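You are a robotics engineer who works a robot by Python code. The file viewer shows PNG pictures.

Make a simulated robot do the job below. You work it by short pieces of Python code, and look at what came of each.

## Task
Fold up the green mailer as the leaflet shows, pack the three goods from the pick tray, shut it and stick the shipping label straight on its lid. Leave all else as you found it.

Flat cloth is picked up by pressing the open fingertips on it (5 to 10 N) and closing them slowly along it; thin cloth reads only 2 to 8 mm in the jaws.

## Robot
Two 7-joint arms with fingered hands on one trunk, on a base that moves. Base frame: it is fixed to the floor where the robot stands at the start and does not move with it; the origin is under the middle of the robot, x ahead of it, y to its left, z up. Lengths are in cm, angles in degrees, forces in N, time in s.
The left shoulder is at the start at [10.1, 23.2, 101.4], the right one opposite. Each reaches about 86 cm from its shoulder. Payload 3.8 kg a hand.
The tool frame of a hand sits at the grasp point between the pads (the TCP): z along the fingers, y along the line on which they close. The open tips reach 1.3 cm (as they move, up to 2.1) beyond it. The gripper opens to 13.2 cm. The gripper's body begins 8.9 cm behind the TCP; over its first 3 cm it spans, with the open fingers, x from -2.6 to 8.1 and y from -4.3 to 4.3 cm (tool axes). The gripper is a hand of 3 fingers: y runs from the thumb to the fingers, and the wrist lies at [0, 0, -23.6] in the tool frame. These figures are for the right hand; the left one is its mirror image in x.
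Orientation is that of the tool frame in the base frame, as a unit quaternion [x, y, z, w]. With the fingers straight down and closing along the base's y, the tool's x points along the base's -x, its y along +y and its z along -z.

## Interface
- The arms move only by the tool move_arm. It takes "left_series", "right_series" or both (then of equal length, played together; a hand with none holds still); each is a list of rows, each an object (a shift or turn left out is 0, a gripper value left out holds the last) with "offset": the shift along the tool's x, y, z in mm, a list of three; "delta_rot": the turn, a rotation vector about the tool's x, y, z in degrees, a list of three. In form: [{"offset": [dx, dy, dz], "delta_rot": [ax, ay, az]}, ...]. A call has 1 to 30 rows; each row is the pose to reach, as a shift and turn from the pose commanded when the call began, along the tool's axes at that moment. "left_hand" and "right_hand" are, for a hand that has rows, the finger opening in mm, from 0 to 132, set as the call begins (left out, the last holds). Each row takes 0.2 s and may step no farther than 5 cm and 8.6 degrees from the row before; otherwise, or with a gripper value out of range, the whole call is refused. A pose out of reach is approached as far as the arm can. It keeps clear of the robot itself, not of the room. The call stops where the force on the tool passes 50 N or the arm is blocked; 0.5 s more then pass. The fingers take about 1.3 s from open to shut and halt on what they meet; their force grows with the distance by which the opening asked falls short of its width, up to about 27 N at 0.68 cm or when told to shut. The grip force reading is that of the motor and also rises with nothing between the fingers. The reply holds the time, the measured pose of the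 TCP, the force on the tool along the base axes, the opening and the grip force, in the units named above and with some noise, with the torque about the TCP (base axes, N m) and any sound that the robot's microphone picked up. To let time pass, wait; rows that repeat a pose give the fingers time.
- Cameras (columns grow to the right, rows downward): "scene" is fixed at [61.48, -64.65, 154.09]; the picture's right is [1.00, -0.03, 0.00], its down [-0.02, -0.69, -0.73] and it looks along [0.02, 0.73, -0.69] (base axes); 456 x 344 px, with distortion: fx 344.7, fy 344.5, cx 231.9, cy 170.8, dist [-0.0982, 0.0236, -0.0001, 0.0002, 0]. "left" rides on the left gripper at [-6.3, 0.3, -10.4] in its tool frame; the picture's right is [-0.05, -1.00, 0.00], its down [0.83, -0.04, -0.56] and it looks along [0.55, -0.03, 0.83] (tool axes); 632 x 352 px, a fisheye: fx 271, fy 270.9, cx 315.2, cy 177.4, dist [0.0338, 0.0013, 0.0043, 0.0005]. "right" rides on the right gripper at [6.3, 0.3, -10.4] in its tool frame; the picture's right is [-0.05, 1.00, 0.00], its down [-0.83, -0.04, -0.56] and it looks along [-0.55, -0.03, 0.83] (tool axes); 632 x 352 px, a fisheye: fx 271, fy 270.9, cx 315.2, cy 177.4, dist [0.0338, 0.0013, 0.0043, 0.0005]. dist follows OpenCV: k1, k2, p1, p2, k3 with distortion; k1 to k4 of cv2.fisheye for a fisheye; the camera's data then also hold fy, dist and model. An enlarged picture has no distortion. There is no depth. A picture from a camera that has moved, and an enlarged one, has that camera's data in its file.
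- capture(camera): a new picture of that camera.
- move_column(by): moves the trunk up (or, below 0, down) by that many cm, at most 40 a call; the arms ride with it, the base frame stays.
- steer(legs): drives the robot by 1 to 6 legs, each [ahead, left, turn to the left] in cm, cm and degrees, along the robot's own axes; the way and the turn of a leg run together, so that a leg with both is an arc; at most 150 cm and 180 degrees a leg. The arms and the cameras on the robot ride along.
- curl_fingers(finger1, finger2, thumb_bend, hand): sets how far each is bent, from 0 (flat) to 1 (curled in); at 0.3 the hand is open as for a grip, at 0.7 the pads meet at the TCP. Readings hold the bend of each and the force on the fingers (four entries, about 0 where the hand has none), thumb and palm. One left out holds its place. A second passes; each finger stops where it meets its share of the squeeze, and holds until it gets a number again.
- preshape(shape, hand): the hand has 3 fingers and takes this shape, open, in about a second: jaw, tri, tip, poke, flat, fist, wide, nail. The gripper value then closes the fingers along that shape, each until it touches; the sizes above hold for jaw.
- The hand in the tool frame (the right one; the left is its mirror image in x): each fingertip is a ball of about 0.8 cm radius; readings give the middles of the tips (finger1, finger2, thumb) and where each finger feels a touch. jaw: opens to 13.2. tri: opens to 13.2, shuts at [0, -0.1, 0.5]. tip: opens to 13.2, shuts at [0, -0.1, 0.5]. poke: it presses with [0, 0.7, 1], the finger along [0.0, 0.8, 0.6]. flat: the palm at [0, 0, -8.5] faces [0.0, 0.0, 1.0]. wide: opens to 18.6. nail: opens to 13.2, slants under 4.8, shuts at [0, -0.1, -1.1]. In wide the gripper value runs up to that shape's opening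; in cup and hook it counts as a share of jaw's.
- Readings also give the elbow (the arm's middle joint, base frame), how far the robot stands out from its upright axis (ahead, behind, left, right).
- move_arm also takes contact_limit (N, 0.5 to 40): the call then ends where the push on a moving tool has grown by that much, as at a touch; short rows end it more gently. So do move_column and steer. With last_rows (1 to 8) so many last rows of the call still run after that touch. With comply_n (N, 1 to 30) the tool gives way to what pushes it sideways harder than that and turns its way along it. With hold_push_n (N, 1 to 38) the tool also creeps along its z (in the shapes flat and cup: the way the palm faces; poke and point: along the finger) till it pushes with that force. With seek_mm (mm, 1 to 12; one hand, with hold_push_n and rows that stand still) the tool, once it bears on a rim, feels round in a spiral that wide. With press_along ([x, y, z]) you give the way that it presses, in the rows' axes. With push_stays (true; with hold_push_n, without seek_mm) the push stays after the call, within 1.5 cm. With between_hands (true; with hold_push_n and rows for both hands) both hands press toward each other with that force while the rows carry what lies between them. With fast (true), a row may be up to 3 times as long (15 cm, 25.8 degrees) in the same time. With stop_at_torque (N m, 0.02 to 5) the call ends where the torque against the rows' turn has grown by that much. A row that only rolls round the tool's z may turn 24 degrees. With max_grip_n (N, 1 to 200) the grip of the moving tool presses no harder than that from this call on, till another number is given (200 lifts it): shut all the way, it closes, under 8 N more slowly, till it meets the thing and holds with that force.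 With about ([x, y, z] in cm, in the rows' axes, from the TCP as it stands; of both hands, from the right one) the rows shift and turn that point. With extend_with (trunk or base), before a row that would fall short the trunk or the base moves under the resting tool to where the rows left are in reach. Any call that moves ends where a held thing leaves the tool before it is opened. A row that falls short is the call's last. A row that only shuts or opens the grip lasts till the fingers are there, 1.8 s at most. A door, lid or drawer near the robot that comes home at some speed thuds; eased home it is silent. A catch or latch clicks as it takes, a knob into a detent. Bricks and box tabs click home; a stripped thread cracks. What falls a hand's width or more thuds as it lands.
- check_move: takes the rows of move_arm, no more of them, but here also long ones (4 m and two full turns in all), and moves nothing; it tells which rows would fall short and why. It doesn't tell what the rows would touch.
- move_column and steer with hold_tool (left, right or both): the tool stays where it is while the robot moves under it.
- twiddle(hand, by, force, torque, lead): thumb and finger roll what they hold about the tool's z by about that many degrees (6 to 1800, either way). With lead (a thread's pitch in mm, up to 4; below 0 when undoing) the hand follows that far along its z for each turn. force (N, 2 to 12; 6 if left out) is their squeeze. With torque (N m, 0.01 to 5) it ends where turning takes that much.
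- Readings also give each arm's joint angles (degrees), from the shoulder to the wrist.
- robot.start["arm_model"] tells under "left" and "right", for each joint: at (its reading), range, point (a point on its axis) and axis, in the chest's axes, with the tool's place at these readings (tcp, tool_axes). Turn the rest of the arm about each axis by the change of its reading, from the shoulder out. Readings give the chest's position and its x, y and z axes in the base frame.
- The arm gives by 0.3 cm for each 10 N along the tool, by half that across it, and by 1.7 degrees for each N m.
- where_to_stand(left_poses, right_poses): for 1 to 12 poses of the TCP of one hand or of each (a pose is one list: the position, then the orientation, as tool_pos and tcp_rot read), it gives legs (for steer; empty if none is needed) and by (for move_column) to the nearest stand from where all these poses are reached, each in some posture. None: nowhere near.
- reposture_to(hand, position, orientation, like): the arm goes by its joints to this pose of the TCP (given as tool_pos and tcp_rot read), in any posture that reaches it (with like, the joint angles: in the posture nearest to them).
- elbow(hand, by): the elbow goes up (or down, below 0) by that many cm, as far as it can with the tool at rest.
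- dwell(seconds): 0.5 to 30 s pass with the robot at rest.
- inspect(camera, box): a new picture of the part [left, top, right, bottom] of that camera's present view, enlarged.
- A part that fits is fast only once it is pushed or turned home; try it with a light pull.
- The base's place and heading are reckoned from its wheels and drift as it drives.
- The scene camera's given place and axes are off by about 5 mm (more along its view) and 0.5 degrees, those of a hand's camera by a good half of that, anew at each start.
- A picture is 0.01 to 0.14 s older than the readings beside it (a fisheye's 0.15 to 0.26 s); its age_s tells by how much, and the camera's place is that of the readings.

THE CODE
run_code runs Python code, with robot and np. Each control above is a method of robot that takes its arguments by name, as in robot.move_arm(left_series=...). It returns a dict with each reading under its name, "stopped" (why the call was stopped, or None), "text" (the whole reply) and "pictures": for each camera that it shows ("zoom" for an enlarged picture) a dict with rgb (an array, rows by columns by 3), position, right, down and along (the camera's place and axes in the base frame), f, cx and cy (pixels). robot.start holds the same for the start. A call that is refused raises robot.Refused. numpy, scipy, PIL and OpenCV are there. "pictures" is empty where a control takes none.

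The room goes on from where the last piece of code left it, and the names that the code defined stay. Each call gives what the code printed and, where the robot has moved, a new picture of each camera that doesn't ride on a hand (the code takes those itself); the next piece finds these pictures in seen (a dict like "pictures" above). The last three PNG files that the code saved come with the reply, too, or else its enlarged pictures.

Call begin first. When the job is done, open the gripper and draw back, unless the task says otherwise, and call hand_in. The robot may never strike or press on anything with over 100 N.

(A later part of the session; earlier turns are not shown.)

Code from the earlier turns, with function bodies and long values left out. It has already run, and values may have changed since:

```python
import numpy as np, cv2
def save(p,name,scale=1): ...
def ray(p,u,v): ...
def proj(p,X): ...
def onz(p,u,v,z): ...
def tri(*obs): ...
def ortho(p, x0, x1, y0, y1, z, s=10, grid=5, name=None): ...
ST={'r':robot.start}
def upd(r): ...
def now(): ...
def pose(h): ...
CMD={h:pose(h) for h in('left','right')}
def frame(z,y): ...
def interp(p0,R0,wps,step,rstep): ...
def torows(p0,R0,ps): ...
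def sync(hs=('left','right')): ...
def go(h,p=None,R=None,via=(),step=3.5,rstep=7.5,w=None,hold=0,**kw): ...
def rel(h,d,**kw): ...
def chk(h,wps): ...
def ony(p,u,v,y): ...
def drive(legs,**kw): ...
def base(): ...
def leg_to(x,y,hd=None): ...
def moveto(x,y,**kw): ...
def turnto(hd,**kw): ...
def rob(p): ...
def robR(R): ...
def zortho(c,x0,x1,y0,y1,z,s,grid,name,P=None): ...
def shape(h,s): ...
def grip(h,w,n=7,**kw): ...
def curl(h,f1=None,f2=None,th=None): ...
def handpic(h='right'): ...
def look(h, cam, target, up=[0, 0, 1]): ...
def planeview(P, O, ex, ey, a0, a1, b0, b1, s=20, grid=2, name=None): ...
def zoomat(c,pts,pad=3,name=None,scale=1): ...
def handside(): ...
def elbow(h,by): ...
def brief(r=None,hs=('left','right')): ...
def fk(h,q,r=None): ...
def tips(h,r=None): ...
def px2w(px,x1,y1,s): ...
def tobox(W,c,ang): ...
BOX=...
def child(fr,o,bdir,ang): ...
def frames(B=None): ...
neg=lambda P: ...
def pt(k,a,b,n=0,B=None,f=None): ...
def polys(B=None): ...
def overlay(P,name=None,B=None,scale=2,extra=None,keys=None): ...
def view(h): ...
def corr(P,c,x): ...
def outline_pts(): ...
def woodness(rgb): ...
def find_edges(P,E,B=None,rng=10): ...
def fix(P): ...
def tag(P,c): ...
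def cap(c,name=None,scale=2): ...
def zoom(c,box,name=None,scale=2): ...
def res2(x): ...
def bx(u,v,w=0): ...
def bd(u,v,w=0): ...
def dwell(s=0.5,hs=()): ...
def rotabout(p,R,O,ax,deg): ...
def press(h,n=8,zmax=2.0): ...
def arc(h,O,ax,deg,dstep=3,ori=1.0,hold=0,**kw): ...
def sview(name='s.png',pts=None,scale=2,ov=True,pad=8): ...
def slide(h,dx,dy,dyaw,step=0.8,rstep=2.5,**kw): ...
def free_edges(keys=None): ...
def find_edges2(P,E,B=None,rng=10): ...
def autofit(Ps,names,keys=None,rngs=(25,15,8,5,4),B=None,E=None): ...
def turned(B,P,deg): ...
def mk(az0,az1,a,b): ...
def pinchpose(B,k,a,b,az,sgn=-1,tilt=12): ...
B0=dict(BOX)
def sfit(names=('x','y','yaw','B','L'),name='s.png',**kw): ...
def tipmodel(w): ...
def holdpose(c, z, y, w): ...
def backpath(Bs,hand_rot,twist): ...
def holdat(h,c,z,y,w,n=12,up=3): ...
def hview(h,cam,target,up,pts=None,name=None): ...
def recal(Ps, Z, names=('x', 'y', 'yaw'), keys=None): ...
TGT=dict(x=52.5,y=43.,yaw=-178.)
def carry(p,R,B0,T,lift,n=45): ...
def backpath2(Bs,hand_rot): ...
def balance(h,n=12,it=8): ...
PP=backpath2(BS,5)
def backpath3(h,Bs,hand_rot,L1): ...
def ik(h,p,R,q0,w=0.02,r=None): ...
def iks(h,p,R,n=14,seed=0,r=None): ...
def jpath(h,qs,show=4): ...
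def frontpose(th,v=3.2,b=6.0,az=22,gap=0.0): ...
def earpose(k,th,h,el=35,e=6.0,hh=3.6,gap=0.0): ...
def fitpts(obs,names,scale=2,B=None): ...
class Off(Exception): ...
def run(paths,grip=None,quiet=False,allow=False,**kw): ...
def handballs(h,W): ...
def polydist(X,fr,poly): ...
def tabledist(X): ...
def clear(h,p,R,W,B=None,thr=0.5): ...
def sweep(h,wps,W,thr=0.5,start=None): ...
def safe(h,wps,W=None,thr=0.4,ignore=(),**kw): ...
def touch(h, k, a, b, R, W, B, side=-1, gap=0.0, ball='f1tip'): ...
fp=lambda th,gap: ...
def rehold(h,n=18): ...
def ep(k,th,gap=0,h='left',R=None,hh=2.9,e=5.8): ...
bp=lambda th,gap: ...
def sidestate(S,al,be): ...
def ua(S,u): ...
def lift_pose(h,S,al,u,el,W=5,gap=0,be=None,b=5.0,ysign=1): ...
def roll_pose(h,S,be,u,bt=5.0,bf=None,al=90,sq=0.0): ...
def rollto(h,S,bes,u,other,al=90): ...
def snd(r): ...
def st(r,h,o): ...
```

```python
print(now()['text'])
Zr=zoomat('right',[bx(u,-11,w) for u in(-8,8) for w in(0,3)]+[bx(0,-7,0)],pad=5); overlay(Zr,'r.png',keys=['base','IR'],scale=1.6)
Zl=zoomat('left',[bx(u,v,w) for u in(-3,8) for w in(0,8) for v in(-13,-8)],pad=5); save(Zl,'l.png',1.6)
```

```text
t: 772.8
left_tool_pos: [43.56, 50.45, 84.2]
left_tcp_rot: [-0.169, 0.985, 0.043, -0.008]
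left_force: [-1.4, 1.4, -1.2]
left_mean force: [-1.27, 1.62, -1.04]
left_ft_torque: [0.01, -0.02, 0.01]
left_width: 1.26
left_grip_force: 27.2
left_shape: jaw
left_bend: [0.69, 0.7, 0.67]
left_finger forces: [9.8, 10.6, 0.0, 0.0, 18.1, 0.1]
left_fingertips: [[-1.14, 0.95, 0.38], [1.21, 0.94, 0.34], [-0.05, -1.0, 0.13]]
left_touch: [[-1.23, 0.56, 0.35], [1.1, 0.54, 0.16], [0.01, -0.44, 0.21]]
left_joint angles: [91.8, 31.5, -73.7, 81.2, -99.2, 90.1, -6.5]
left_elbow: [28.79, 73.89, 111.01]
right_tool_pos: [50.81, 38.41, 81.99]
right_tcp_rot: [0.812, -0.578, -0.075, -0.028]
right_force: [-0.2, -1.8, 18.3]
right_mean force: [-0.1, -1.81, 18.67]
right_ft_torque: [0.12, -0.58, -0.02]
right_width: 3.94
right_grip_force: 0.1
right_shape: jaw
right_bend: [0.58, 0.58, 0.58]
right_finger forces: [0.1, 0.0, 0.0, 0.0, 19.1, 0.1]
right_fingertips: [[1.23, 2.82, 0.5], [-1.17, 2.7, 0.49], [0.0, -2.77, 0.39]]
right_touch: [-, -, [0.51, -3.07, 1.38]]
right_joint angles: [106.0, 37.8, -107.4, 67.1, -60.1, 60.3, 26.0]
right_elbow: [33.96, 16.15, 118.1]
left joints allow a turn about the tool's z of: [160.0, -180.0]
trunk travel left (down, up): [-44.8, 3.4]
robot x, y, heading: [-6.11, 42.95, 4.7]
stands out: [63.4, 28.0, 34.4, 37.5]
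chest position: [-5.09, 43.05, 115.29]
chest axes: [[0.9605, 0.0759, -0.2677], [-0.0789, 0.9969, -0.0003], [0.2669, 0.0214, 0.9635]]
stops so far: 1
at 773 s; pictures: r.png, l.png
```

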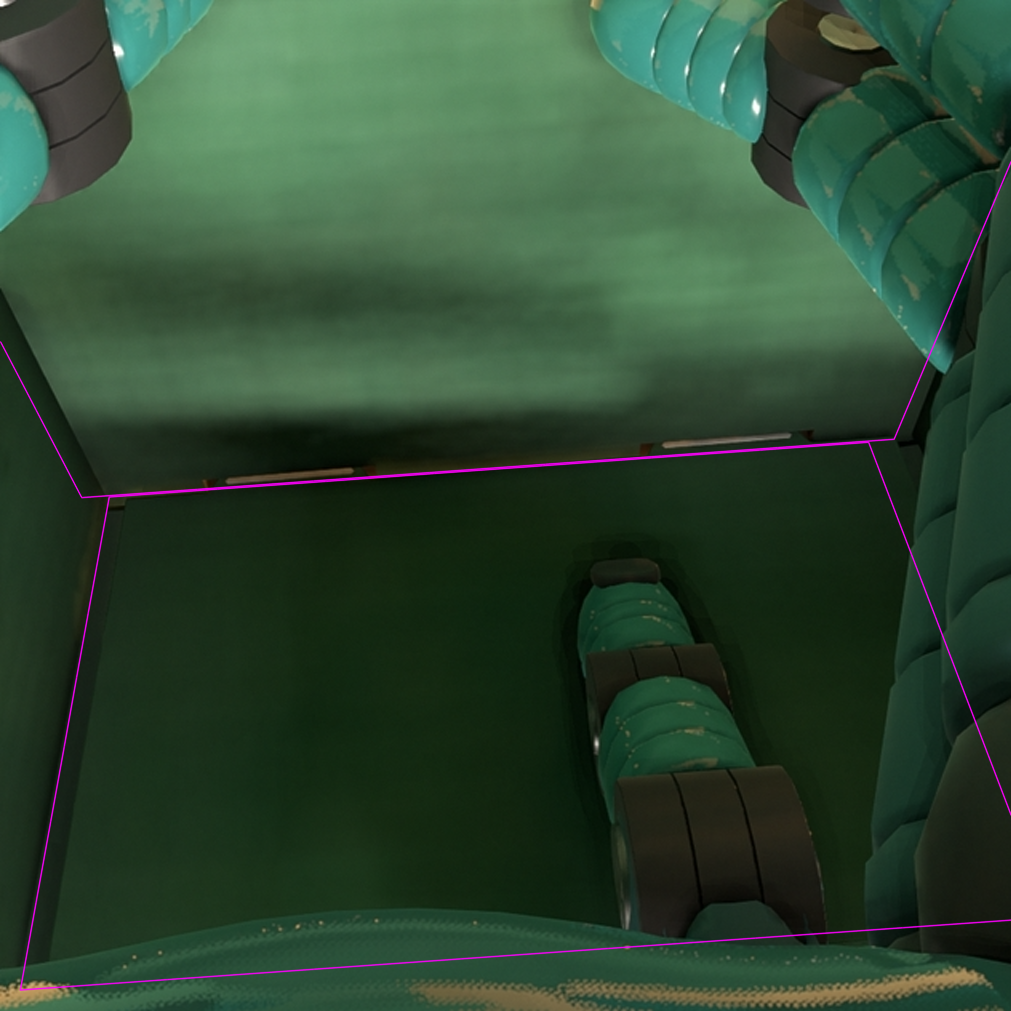

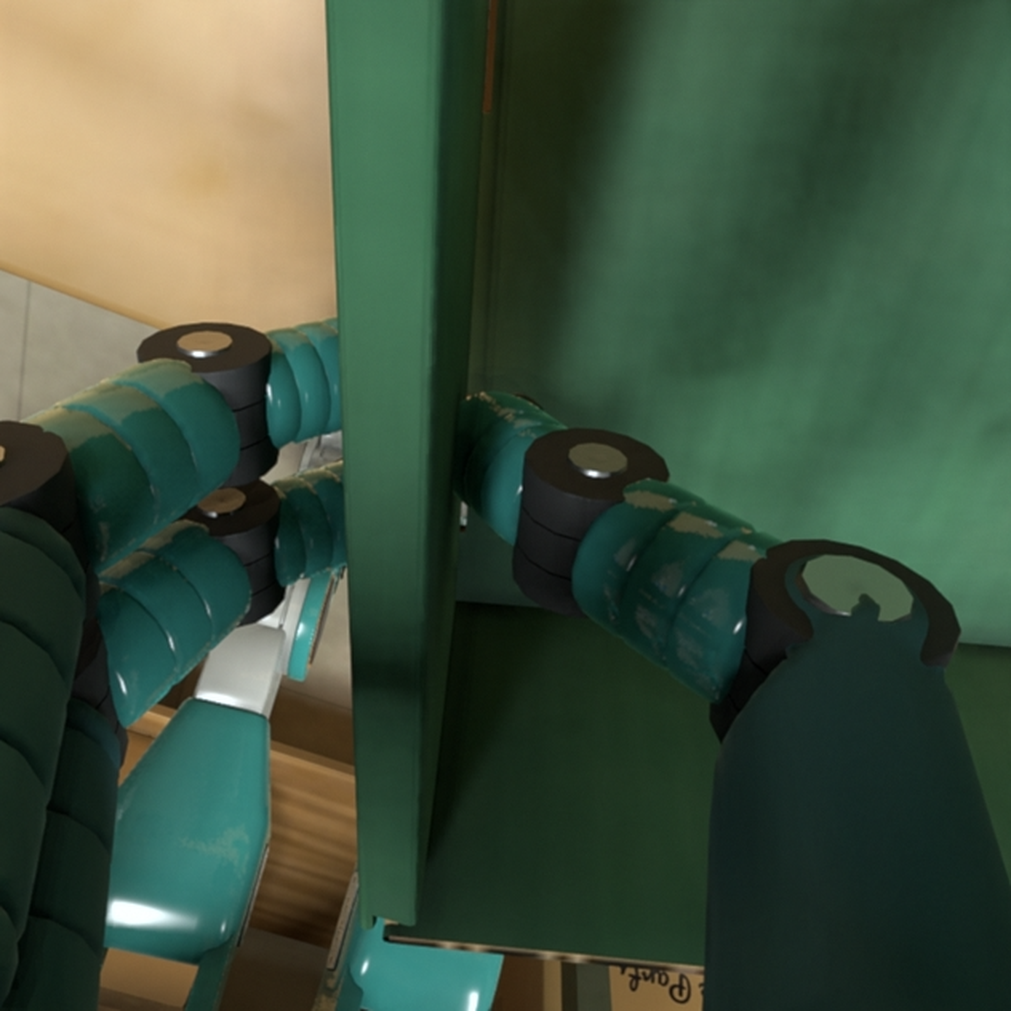

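```python
r=run({'left':[(CMD['left'][0]+[0,0,-0.1],CMD['left'][1])]*3},quiet=True); st(r,'left','right')
r=grip('left',22,n=4,quiet=True); st(r,'left','right')
r=grip('left',50,n=4,quiet=True); st(r,'left','right'); dwell(2)
Zr=zoomat('right',[bx(u,-11,w) for u in(-8,8) for w in(0,3)]+[bx(0,-7,0)],pad=5); save(Zr,'r.png',1.4)
overlay(cap('left'),'l.png')
```

```text
[43.61, 50.47, 84.17] W 1.26 [10.1, 11.1, 0.1, 0.1, 17.4, 0.1] [-2.5, 3.1, -0.4] [0.02, -0.01, 0.01] hold [-0.4, -1.8, 18.0] []
[43.65, 50.6, 84.02] W 2.1 [0.0, 0.0, 0.1, 0.1, 0.1, 0.0] [-0.6, -0.5, -0.4] [0.01, -0.04, 0.0] hold [0.5, -0.9, 17.3] []
[43.66, 50.6, 84.02] W 4.92 [0.0, 0.1, 0.1, 0.0, 0.0, 0.1] [-0.8, -0.4, -0.1] [-0.01, 0.02, 0.0] hold [0.2, -1.2, 16.8] []
at 779 s; pictures: scene, r.png, l.png
```

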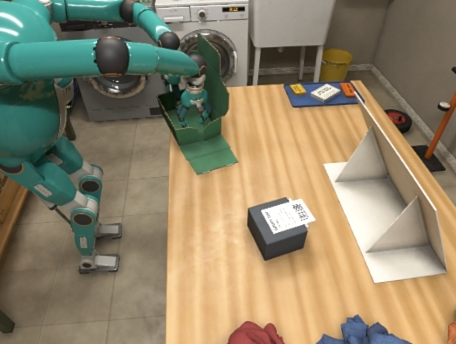

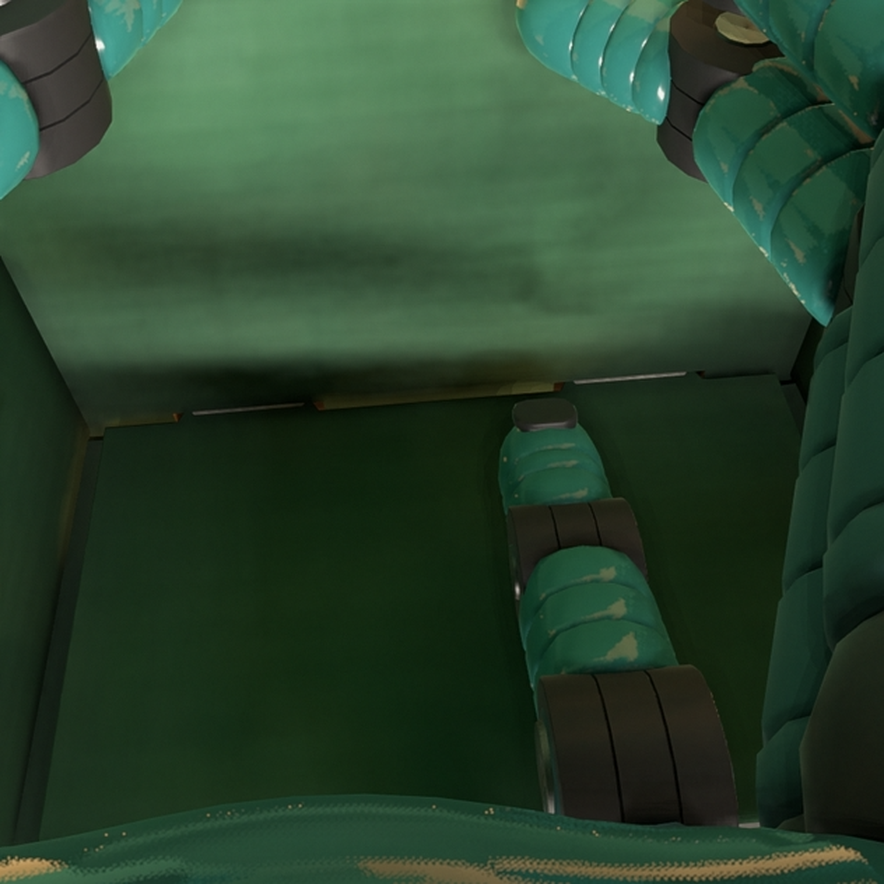

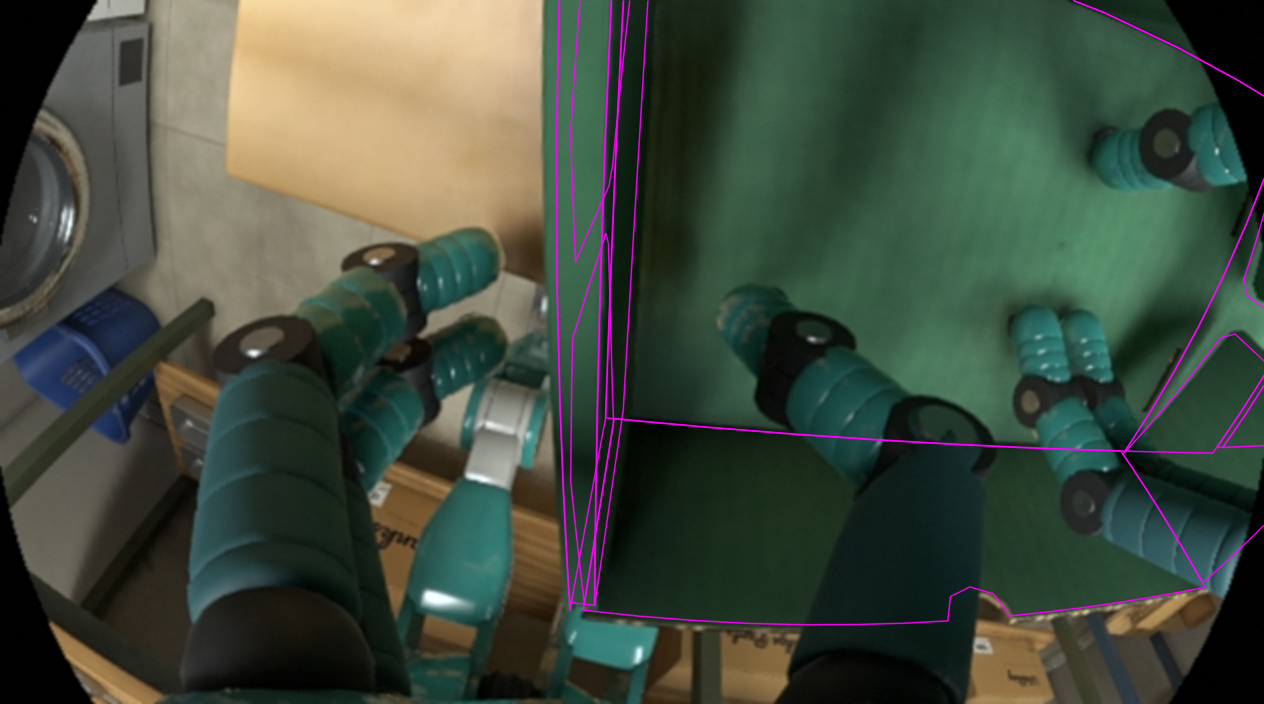

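```python
KNOWN=set(now().keys())
_upd=upd
LOG=[]
def upd(r):
    ST['r']=r; LOG.append(r['text'])
    for ln in r['text'].split('\n'):
        k=ln.split(':')[0]
        if k not in KNOWN and not any(s in k for s in('mean force','touch','joints allow','stops so far','elbow')): print('  NOTE>',ln[:200])
    return r
print([k for k in KNOWN if 'left' not in k and 'right' not in k])
BOX.update(SR=90,TR=90,IR=90)
safe('right',[(CMD['right'][0]+[0,0,2],CMD['right'][1]),(CMD['right'][0]+bd(0.5,2,12),CMD['right'][1]),([48,15,99],frame([-0.1,0.35,-0.93],[-0.8,-0.6,0]))],ignore=('base','table'))
Rp=frame([0,0,-1],bd(0,-1)); pp=bx(1.2,-11.3,4.6)
safe('left',[(pp,Rp)],thr=0.3,step=1)
r=grip('left',0,n=8,max_grip_n=12); st(r,'left','right')
B0=dict(BOX); TGT=dict(x=50.0,y=40.5,yaw=-203.)
def carry2(p,R,B0,T,lift=0.0,n=30):
    out=[]; c0=np.array([B0['x'],B0['y'],0])
    for s in np.linspace(0,1,n)[1:]:
        q,Q=rotabout(p,R,c0,[0,0,1],(T['yaw']-B0['yaw'])*s); out.append((q+[(T['x']-B0['x'])*s,(T['y']-B0['y'])*s,lift],Q))
    return out
PP=carry2(*CMD['left'],B0,TGT,0.2); chk('left',PP[::5]+[PP[-1]])
```

```text
['stopped', 'pictures', 'text', 't', 'stops so far', 'robot x, y, heading', 'chest axes', 'chest position', 'stands out']
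sweep right {'B': (0.2, 'th2', 0, 36), 'L': (0.3, 'th2', 1, 36)}
every row is in reach
right fingertips at the last pose, as now bent (base frame): [[46.3, 12.6, 97.7], [45.1, 14.5, 98.6], [50.3, 16.7, 98.9]]
Traceback (most recent call last):
  File "code110", line 13, in <module>
    safe('right',[(CMD['right'][0]+[0,0,2],CMD['right'][1]),(CMD['right'][0]+bd(0.5,2,12),CMD['right'][1]),([48,15,99],frame([-0.1,0.35,-0.93],[-0.8,-0.6,0]))],ignore=('base','table'))
    ~~~~^^^^^^^^^^^^^^^^^^^^^^^^^^^^^^^^^^^^^^^^^^^^^^^^^^^^^^^^^^^^^^^^^^^^^^^^^^^^^^^^^^^^^^^^^^^^^^^^^^^^^^^^^^^^^^^^^^^^^^^^^^^^^^^^^^^^^^^^^^^^^^^^^^^^^^^^^^^^^^^^^^^^^^^^^^^^^^^^
  File "code93", line 51, in safe
    if w or 'every row' not in t: print(t); raise Off('not safe')
                                            ^^^^^^^^^^^^^^^^^^^^^
Off: not safe
at 779 s; pictures: scene
```

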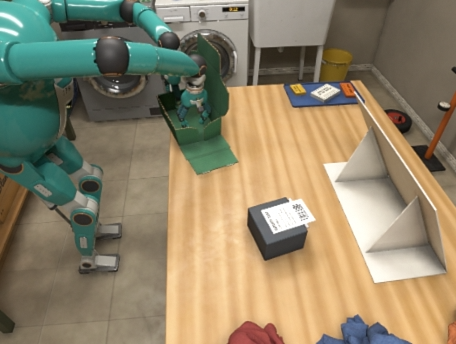

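```python
safe('right',[(CMD['right'][0]+bd(0.3,0,2),CMD['right'][1]),(CMD['right'][0]+bd(1.5,2,12),CMD['right'][1]),([46,15,99],frame([-0.1,0.35,-0.93],[-0.8,-0.6,0]))],ignore=('base','table'),thr=0.1)
Rp=frame([0,0,-1],bd(0,-1)); pp=bx(1.2,-11.3,4.6)
safe('left',[(pp,Rp)],thr=0.3,step=1)
r=grip('left',0,n=8,max_grip_n=12); st(r,'left','right')
B0=dict(BOX); TGT=dict(x=50.0,y=40.5,yaw=-203.)
def carry2(p,R,B0,T,lift=0.0,n=30):
    out=[]; c0=np.array([B0['x'],B0['y'],0])
    for s in np.linspace(0,1,n)[1:]:
        q,Q=rotabout(p,R,c0,[0,0,1],(T['yaw']-B0['yaw'])*s); out.append((q+[(T['x']-B0['x'])*s,(T['y']-B0['y'])*s,lift],Q))
    return out
PP=carry2(*CMD['left'],B0,TGT,0.2); chk('left',PP[::5]+[PP[-1]])
```

```text
sweep right {}
r p [45.95 14.9  98.95] z [-0.1   0.35 -0.93] y [-0.82 -0.56 -0.12] F [-0.1, -0.2, -0.7] w 3.98 g 0.1
   elb [20.69, -4.2, 125.74] q [111.1, 84.0, -100.1, 87.2, -50.2, 75.7, -13.2]
sweep left {}
l p [44.23 50.84 84.68] z [ 0. -0. -1.] y [-0.33  0.94 -0.  ] F [-0.3, -0.1, 0.3] w 4.97 g 0.0
   elb [28.24, 76.04, 110.57] q [90.0, 35.2, -71.6, 84.6, -99.4, 86.4, -7.3]
  NOTE> heard: click, click
l p [44.22 50.86 84.64] z [ 0.  0. -1.] y [-0.33  0.94 -0.  ] F [1.1, -0.6, -0.6] w 0.44 g 12.2
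  > heard: click, click
   elb [28.24, 76.04, 110.57] q [90.0, 35.1, -71.6, 84.6, -99.4, 86.4, -7.3]
[44.22, 50.86, 84.64] W 0.44 [6.5, 5.0, 0.0, 0.1, 11.3, 0.0] [1.1, -0.6, -0.6] [0.02, 0.0, 0.02] hold [0.0, 0.1, 0.4] ['heard: click, click']
every row is in reach
left fingertips at the last pose, as now bent (base frame): [[54.8, 51.8, 84.2], [52.6, 52.8, 84.3], [52.9, 50.3, 84.5]]
at 787 s; pictures: scene
```

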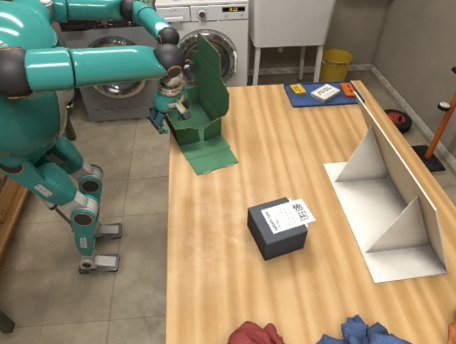

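```python
r=run({'left':PP+[PP[-1]]}); st(r,'left','right')
rel('left',[0,0,-0.2],hold=1,quiet=True); grip('left',50,n=4,max_grip_n=200,quiet=True)
BOX.update(TGT); Z=zoomat('scene',np.vstack(list(polys().values())),pad=10); autofit([Z],['x','y','yaw','B','L'],keys=['IL','T','DL','DR']); overlay(Z,'s.png'); overlay(cap('left'),'l.png')
```

```text
l p [53.27 51.35 84.9 ] z [ 0. -0. -1.] y [ 0.39  0.92 -0.  ] F [0.3, 0.2, -0.6] w 0.52 g 12.1
   elb [29.31, 69.44, 111.71] q [95.5, 24.0, -72.8, 51.8, -96.0, 84.3, -70.4]
[53.27, 51.35, 84.9] W 0.52 [7.6, 4.7, 0.0, 0.0, 12.1, 0.1] [0.3, 0.2, -0.6] [0.04, -0.03, 0.04] hold [0.7, 0.5, -0.2] []
{'x': 49.87, 'y': 40.43, 'yaw': -202.57, 'B': 86.48, 'L': 1.35} [59] rms 0.043
at 796 s; pictures: scene, s.png, l.png
```

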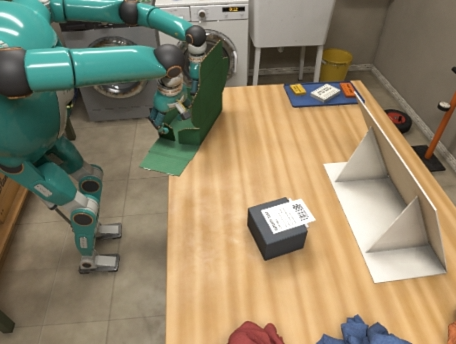

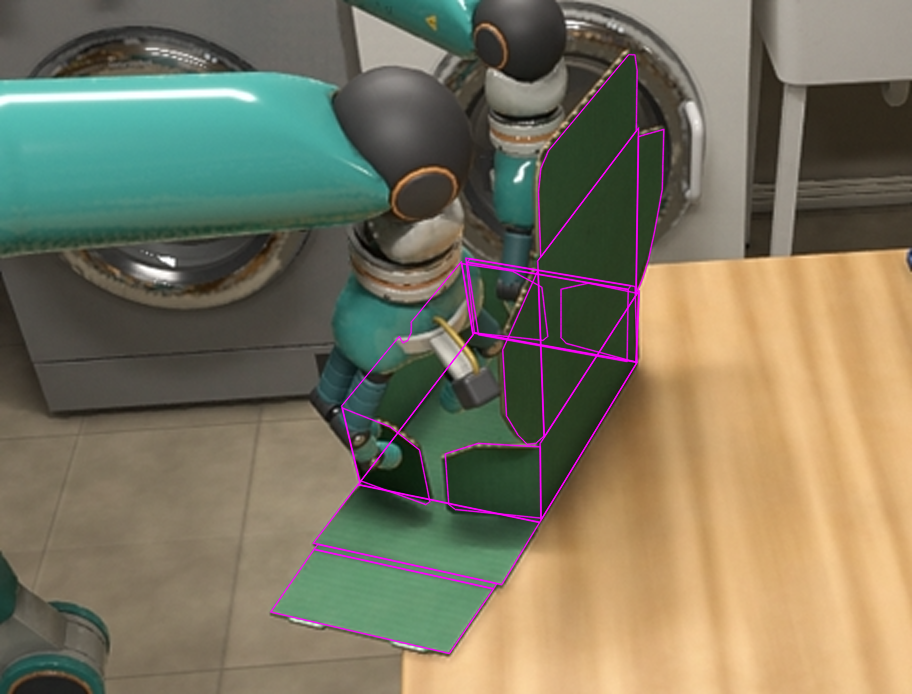

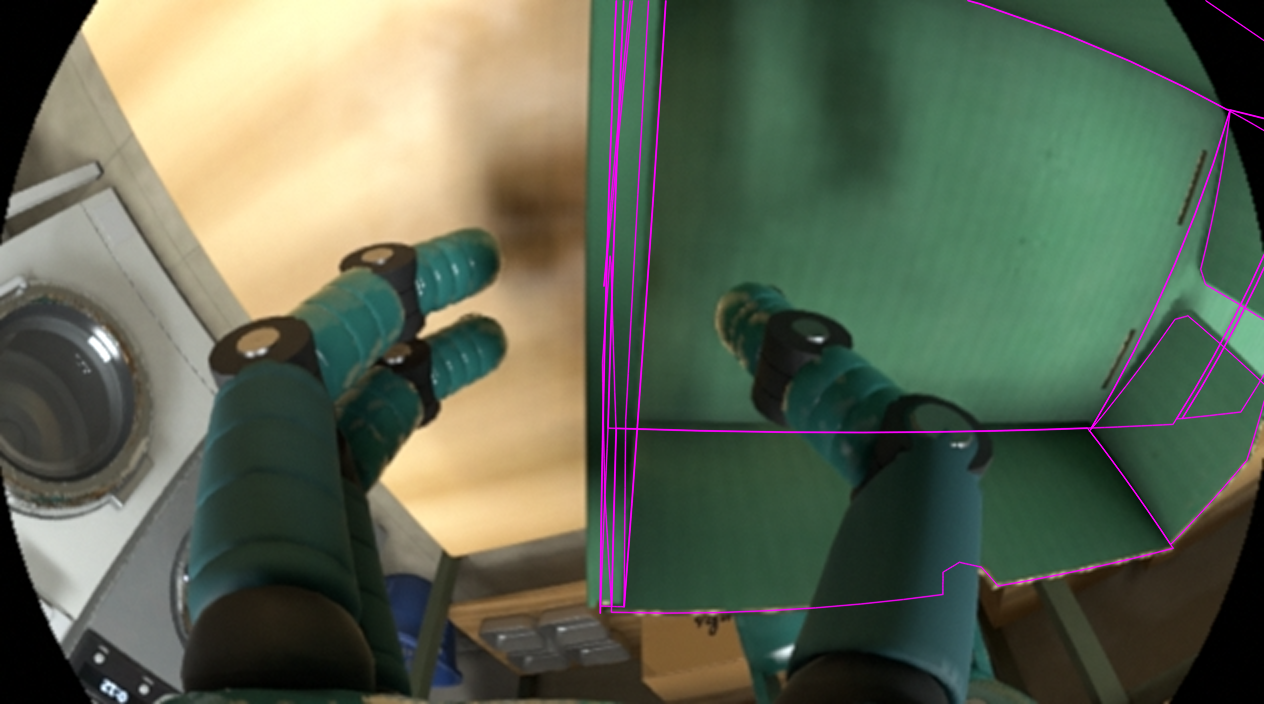

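```python
BOX.update(B=87,L=0.5)
zl=bd(0,0.17,-1); yl=bd(1,0)
safe('left',[(CMD['left'][0]+[0,0,7],CMD['left'][1]),(bx(1,-5,12),frame(bd(0,0.1,-1),bd(1,-1))),(bx(0.3,-3.5,11),frame(zl,yl))],thr=0.3)
grip('left',40,n=3,quiet=True)
safe('left',[(bx(0.2,-3.5,4),frame(zl,yl))],thr=0.2)
holdat('left',bx(0.1,-3.3,1.0),zl,yl,40,n=8,up=2); balance('left',20)
grip('right',12,n=5,quiet=True)
Rq=frame(bd(0,-0.82,-0.57),[0,0,-1])
def ep(k,th,gap=0,h='right',hh=2.9,e=5.8):
    sg=1 if k in('FL','BR') else -1
    return touch(h,k,sg*hh,e,Rq,1.2,{**BOX,k:th},gap=gap,ball='f1tip' if k[0]=='F' else 'f2tip')
for k,th in(('FL',70),('FL',128),('BL',80),('BL',128)): print(k,th,clear('right',*ep(k,th),1.2,B={**BOX,k:th},thr=0.8))
p1=ep('FL',70,1.5)[0]
safe('right',[(p1+bd(-2,8,7),Rq),(p1+bd(0,2,2),Rq),(p1,Rq)])
```

```text
sweep left {}
l p [50.94 43.77 91.03] z [-0.07 -0.16 -0.99] y [-0.92  0.38  0.  ] F [0.8, 0.7, 0.4] w 4.92 g 0.0
   elb [29.83, 66.87, 113.78] q [99.8, 21.2, -67.3, 52.4, -88.6, 87.5, 24.0]
sweep left {}
l p [50.88 43.8  84.05] z [-0.06 -0.16 -0.99] y [-0.92  0.38 -0.  ] F [-0.2, -0.2, 0.8] w 3.95 g 0.2
   elb [29.6, 66.19, 110.34] q [94.6, 18.1, -69.8, 48.5, -91.1, 81.6, 21.0]
  NOTE> stopped in row 6 (left hand): the force on the tool changed by as much as was asked; the commanded pose now lies on the row's line, as far along as the tool got
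l p [50.67 43.15 81.99] z [-0.13 -0.12 -0.99] y [-0.92  0.38  0.07] F [1.8, -0.2, 4.3] w 4.02 g 0.0
   elb [29.06, 61.94, 109.75] q [95.8, 10.3, -70.8, 34.2, -90.0, 83.8, 15.0]
[0.1, 0.0, 0.0, 0.0, 3.8, 0.1]
left hold [4.9, 0.0, 0.0, 0.0, 10.6, 0.0] [0.8, -1.3, 15.7]
FL 70 {'FL': (0.0, 'thtip')}
FL 128 {'FL': (-0.0, 'thtip')}
BL 80 {'BL': (0.0, 'thtip')}
BL 128 {'BL': (-0.0, 'thtip')}
sweep right {}
r p [38.98 27.08 84.72] z [ 0.32  0.76 -0.57] y [-0.23 -0.52 -0.82] F [-0.3, 0.2, 0.3] w 1.2 g 0.1
   elb [16.46, -8.73, 116.8] q [71.2, 88.5, -91.7, 119.0, -4.9, 8.5, -107.2]
at 816 s; pictures: scene
```

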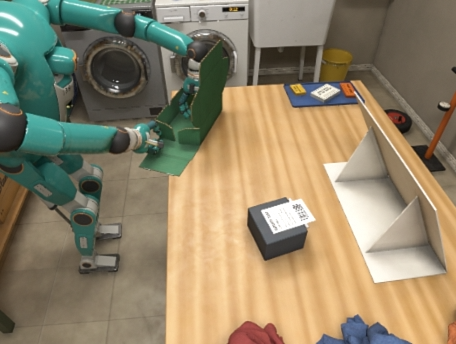

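```python
elbow('right',-16)
r=run({'right':[ep('FL',t) for t in list(range(72,131,5))+[130]]}); print(r['left_force'])
r=run({'right':[ep('FL',t) for t in list(range(122,70,-8))]+[ep('FL',74,1.5)]}); BOX['FL']=86
p1=ep('BL',72,1.5)[0]
safe('right',[(p1,Rq)])
r=run({'right':[ep('BL',t) for t in list(range(75,126,5))+[125]]}); print(r['left_force'])
r=run({'right':[ep('BL',t) for t in list(range(118,70,-8))]+[ep('BL',74,1.5)]}); BOX['BL']=86
rel('right',bd(3,9,5)); dwell(1)
overlay(cap('right'),'r.png'); Z=sview()
```

```text
elbow [7.99, -8.82, 100.81] [18.6, 66.2, -18.4, 117.3, -86.3, 40.3, -40.7] None
r p [43.78 32.96 84.82] z [ 0.32  0.76 -0.57] y [-0.22 -0.52 -0.82] F [-0.2, -0.7, -0.2] w 1.15 g 0.1
   elb [13.9, -4.65, 98.06] q [32.9, 57.9, -27.2, 111.0, -95.8, 43.1, -31.6]
[1.1, -0.1, 16.0]
r p [39.46 27.39 84.69] z [ 0.32  0.76 -0.57] y [-0.22 -0.52 -0.82] F [-1.1, 0.5, -0.4] w 1.07 g 0.2
   elb [8.58, -8.65, 100.63] q [20.0, 65.7, -19.5, 116.6, -86.8, 40.3, -40.3]
sweep right {}
r p [47.91 23.69 84.66] z [ 0.31  0.76 -0.57] y [-0.22 -0.52 -0.82] F [-0.8, 0.8, -1.0] w 1.07 g 0.0
   elb [13.29, -6.05, 99.28] q [31.3, 60.9, -19.3, 96.2, -76.2, 50.6, -54.4]
r p [48.54 30.2  84.88] z [ 0.32  0.76 -0.57] y [-0.22 -0.52 -0.82] F [-0.7, -0.7, -0.6] w 1.21 g 0.0
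   elb [16.07, -3.95, 98.35] q [37.6, 57.0, -26.4, 99.6, -86.2, 46.5, -42.7]
[1.3, -0.9, 14.4]
r p [48.05 23.73 84.57] z [ 0.32  0.76 -0.57] y [-0.22 -0.52 -0.82] F [0.0, -0.2, 0.2] w 1.12 g 0.1
   elb [13.41, -6.22, 99.38] q [31.6, 61.0, -19.8, 96.2, -76.3, 50.2, -54.2]
r p [41.51 16.7  89.57] z [ 0.32  0.76 -0.57] y [-0.22 -0.52 -0.82] F [0.3, -1.1, 0.4] w 1.12 g 0.0
   elb [5.79, -10.76, 104.38] q [12.1, 72.8, -2.3, 106.6, -64.0, 52.1, -58.9]
at 832 s; pictures: scene, r.png, s.png
```

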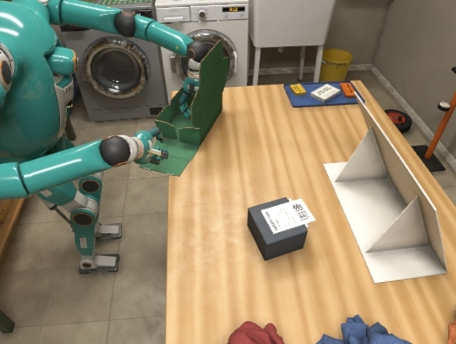

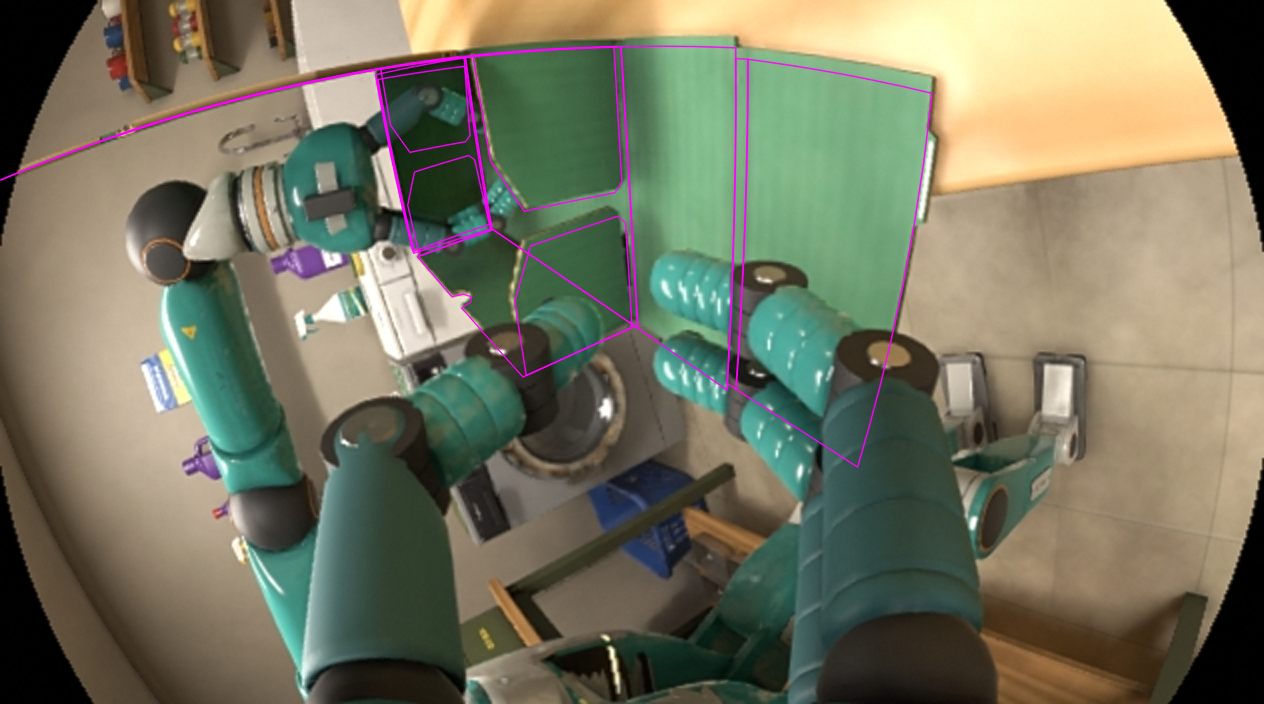

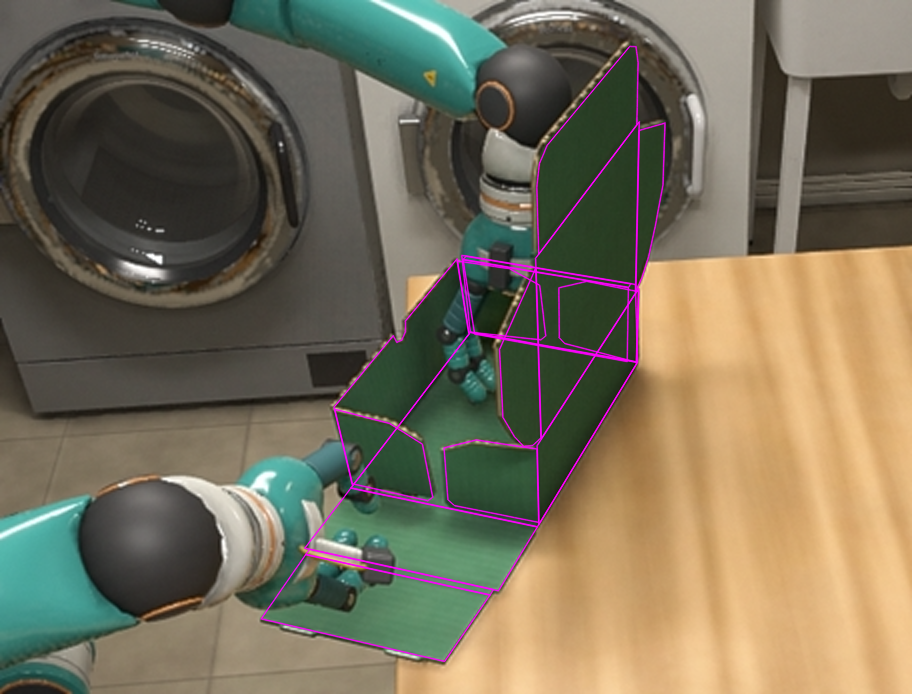

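```python
BOX.update(FL=88,BL=86)
P1=[(al,lift_pose('right','L',al,np.interp(al,[0,45,85],[4.5,4.5,1.8]),np.interp(al,[0,50,90],[-10,3,5]))) for al in range(0,89,4)]
for al,(p,R) in P1[::3]: print(al,p,clear('right',p,R,5,B=sidestate('L',al,min(12,al/2)),thr=0.8))
for be in(12,60,110,152,180):
    p,R,W=roll_pose('right','L',be,1.8); print(be,p,R.as_matrix()[:,2],round(W,2),clear('right',p,R,W,B=sidestate('L',90,be),thr=0.4))
s0=lift_pose('right','L',0,4.5,-10,gap=1.2)
W0=[(bx(5,33,8),frame(bd(0,-0.9,-0.3),[0,0,-1])),(s0[0]+bd(1.5,8,2),frame(bd(0,-1,0),[0,0,-1])),(s0[0]+bd(0,5,0),s0[1]),s0]
grip('right',50,n=3,quiet=True)
chk('right',W0+[p for a,p in P1[::4]]+[roll_pose('right','L',be,1.8)[:2] for be in(12,50,90,130,180)])
safe('right',W0,step=2.5,rstep=6)
r=run({'right':[p for a,p in P1 if a<=60]+[P1[15][1]]}); print(r['right_finger forces'],r['left_force'])
BOX.update(SL=60,TL=6,IL=6); Z=sview()
```

```text
0 [36.28 19.45 75.02] {'IL': (0.0, 'th1')}
12 [36.25 19.38 78.98] {'IL': (-0.0, 'th1')}
24 [36.57 20.14 82.23] {'IL': (-0.0, 'thtip')}
36 [37.04 21.28 84.63] {'IL': (0.0, 'thtip')}
48 [37.88 22.77 86.7 ] {'IL': (0.0, 'thtip')}
60 [39.47 24.5  88.31] {'IL': (0.0, 'thtip')}
72 [41.19 26.51 89.42] {'IL': (0.0, 'thtip')}
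84 [42.97 28.68 89.97] {'SL': (0.1, 'f2tip'), 'TL': (0.4, 'f2tip'), 'IL': (-0.0, 'thtip')}
12 [43.42 29.61 89.76] [ 0.38  0.91 -0.15] 5.67 {'FL': (0.1, 'f1tip'), 'SL': (-0.0, 'f1tip'), 'IL': (0.1, 'thtip')}
60 [44.23 31.53 88.89] [ 0.29  0.7  -0.66] 6.08 {'FL': (0.1, 'f1tip'), 'SL': (-0.0, 'f2tip'), 'IL': (0.1, 'thtip')}
110 [44.55 32.32 86.29] [ 0.15  0.36 -0.92] 5.35 {'FL': (0.1, 'f1tip'), 'SL': (-0.0, 'f1tip'), 'IL': (0.1, 'thtip')}
152 [44.28 31.66 84.16] [ 0.03  0.06 -1.  ] 3.1 {'FL': (0.1, 'f1tip'), 'SL': (-0.0, 'f2tip'), 'IL': (0.1, 'thtip')}
180 [43.88 30.7  83.24] [-0.03 -0.08 -1.  ] 0.89 {'FL': (0.1, 'f1tip'), 'SL': (0.0, 'f1tip'), 'IL': (0.0, 'thtip')}
every row is in reach
right fingertips at the last pose, as now bent (base frame): [[43.7, 27.2, 83.0], [41.5, 28.1, 83.0], [45.2, 33.8, 82.6]]
sweep right {}
r p [36.18 19.69 73.82] z [0.38 0.91 0.18] y [ 0.07  0.16 -0.98] F [-0.5, -0.3, 0.3] w 4.97 g 0.0
   elb [2.95, 4.39, 85.95] q [13.2, 28.0, 3.9, 58.6, -43.7, 84.7, -120.2]
r p [39.5  24.46 88.25] z [ 0.38  0.92 -0.06] y [-0.02 -0.05 -1.  ] F [-1.0, -0.7, 0.2] w 5.0 g 0.1
   elb [1.0, -2.94, 90.71] q [7.2, 42.9, 1.5, 103.0, -53.5, 53.3, -85.2]
[0.1, 0.1, 0.1, 0.0, 0.8, 0.0] [-0.2, -0.6, 15.5]
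at 840 s; pictures: scene, s.png
```

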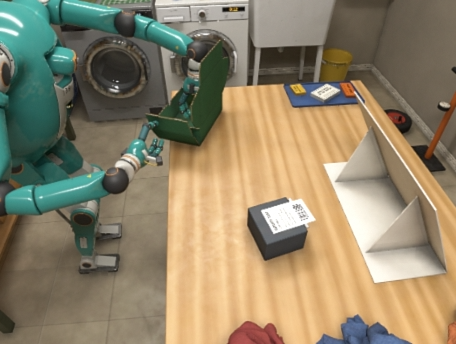

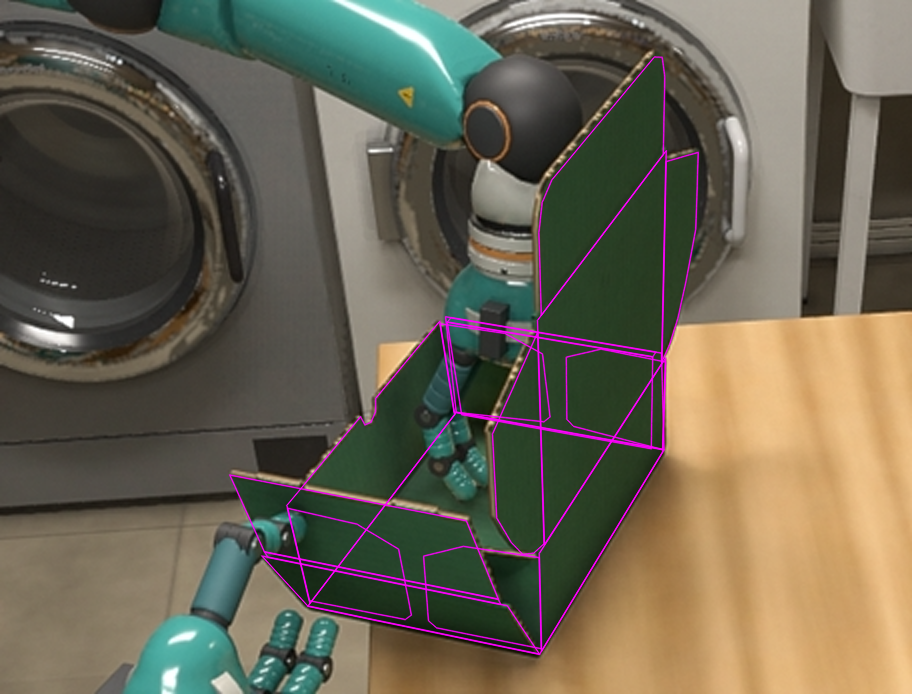

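```python
import inspect as _i
print([a for a,p in P1])
print(BOX)
r=run({'right':[p for a,p in P1 if 60<a<=80]})
brief()
```

```text
[0, 4, 8, 12, 16, 20, 24, 28, 32, 36, 40, 44, 48, 52, 56, 60, 64, 68, 72, 76, 80, 84, 88]
{'x': 49.872276423715725, 'y': 40.42936508074592, 'yaw': -202.56790510489634, 'z': 80.1, 'F': 87.5, 'B': 87, 'FL': 88, 'FR': 87, 'BL': 86, 'BR': 87, 'SL': 60, 'SR': 90, 'TL': 6, 'TR': 90, 'IL': 6, 'IR': 90, 'L': 0.5, 'T': 0, 'DL': 0, 'DR': 0, 'pitch': 0, 'roll': 0}
r p [42.23 27.96 89.88] z [ 0.38  0.92 -0.07] y [-0.03 -0.07 -1.  ] F [-0.1, -0.3, -0.6] w 4.92 g 0.1
   elb [4.57, -2.42, 90.67] q [14.0, 43.9, -3.4, 103.6, -57.5, 48.0, -78.9]
l p [50.93 42.93 81.67] z [-0.11 -0.13 -0.99] y [-0.92  0.38  0.05] F [0.7, 0.1, 15.2] w 3.83 g 0.4
r p [42.23 27.96 89.88] z [ 0.38  0.92 -0.07] y [-0.03 -0.07 -1.  ] F [-0.1, -0.3, -0.6] w 4.92 g 0.1
   elb [28.81, 62.1, 109.77] q [95.2, 11.2, -70.9, 36.1, -90.2, 82.3, 15.7]
   elb [4.57, -2.42, 90.67] q [14.0, 43.9, -3.4, 103.6, -57.5, 48.0, -78.9]
at 842 s; pictures: scene
```

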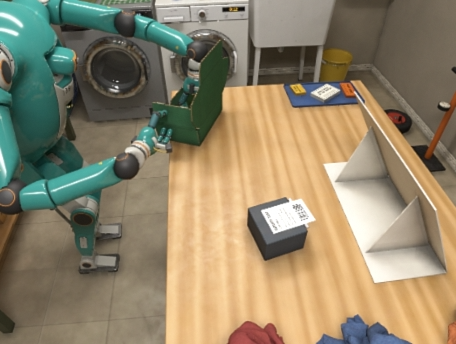

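```python
BOX.update(sidestate('L',80,12))
Z=zoom('scene',[130,30,260,170],'a.png')
P=cap('right','b.png'); overlay(P,'b.png')
P=cap('left','c.png'); overlay(P,'c.png')
r=now(); print(r['right_finger forces'])
```

```text
[0.0, 0.0, 0.0, 0.0, 0.8, 0.0]
at 842 s; pictures: a.png, b.png, c.png
```

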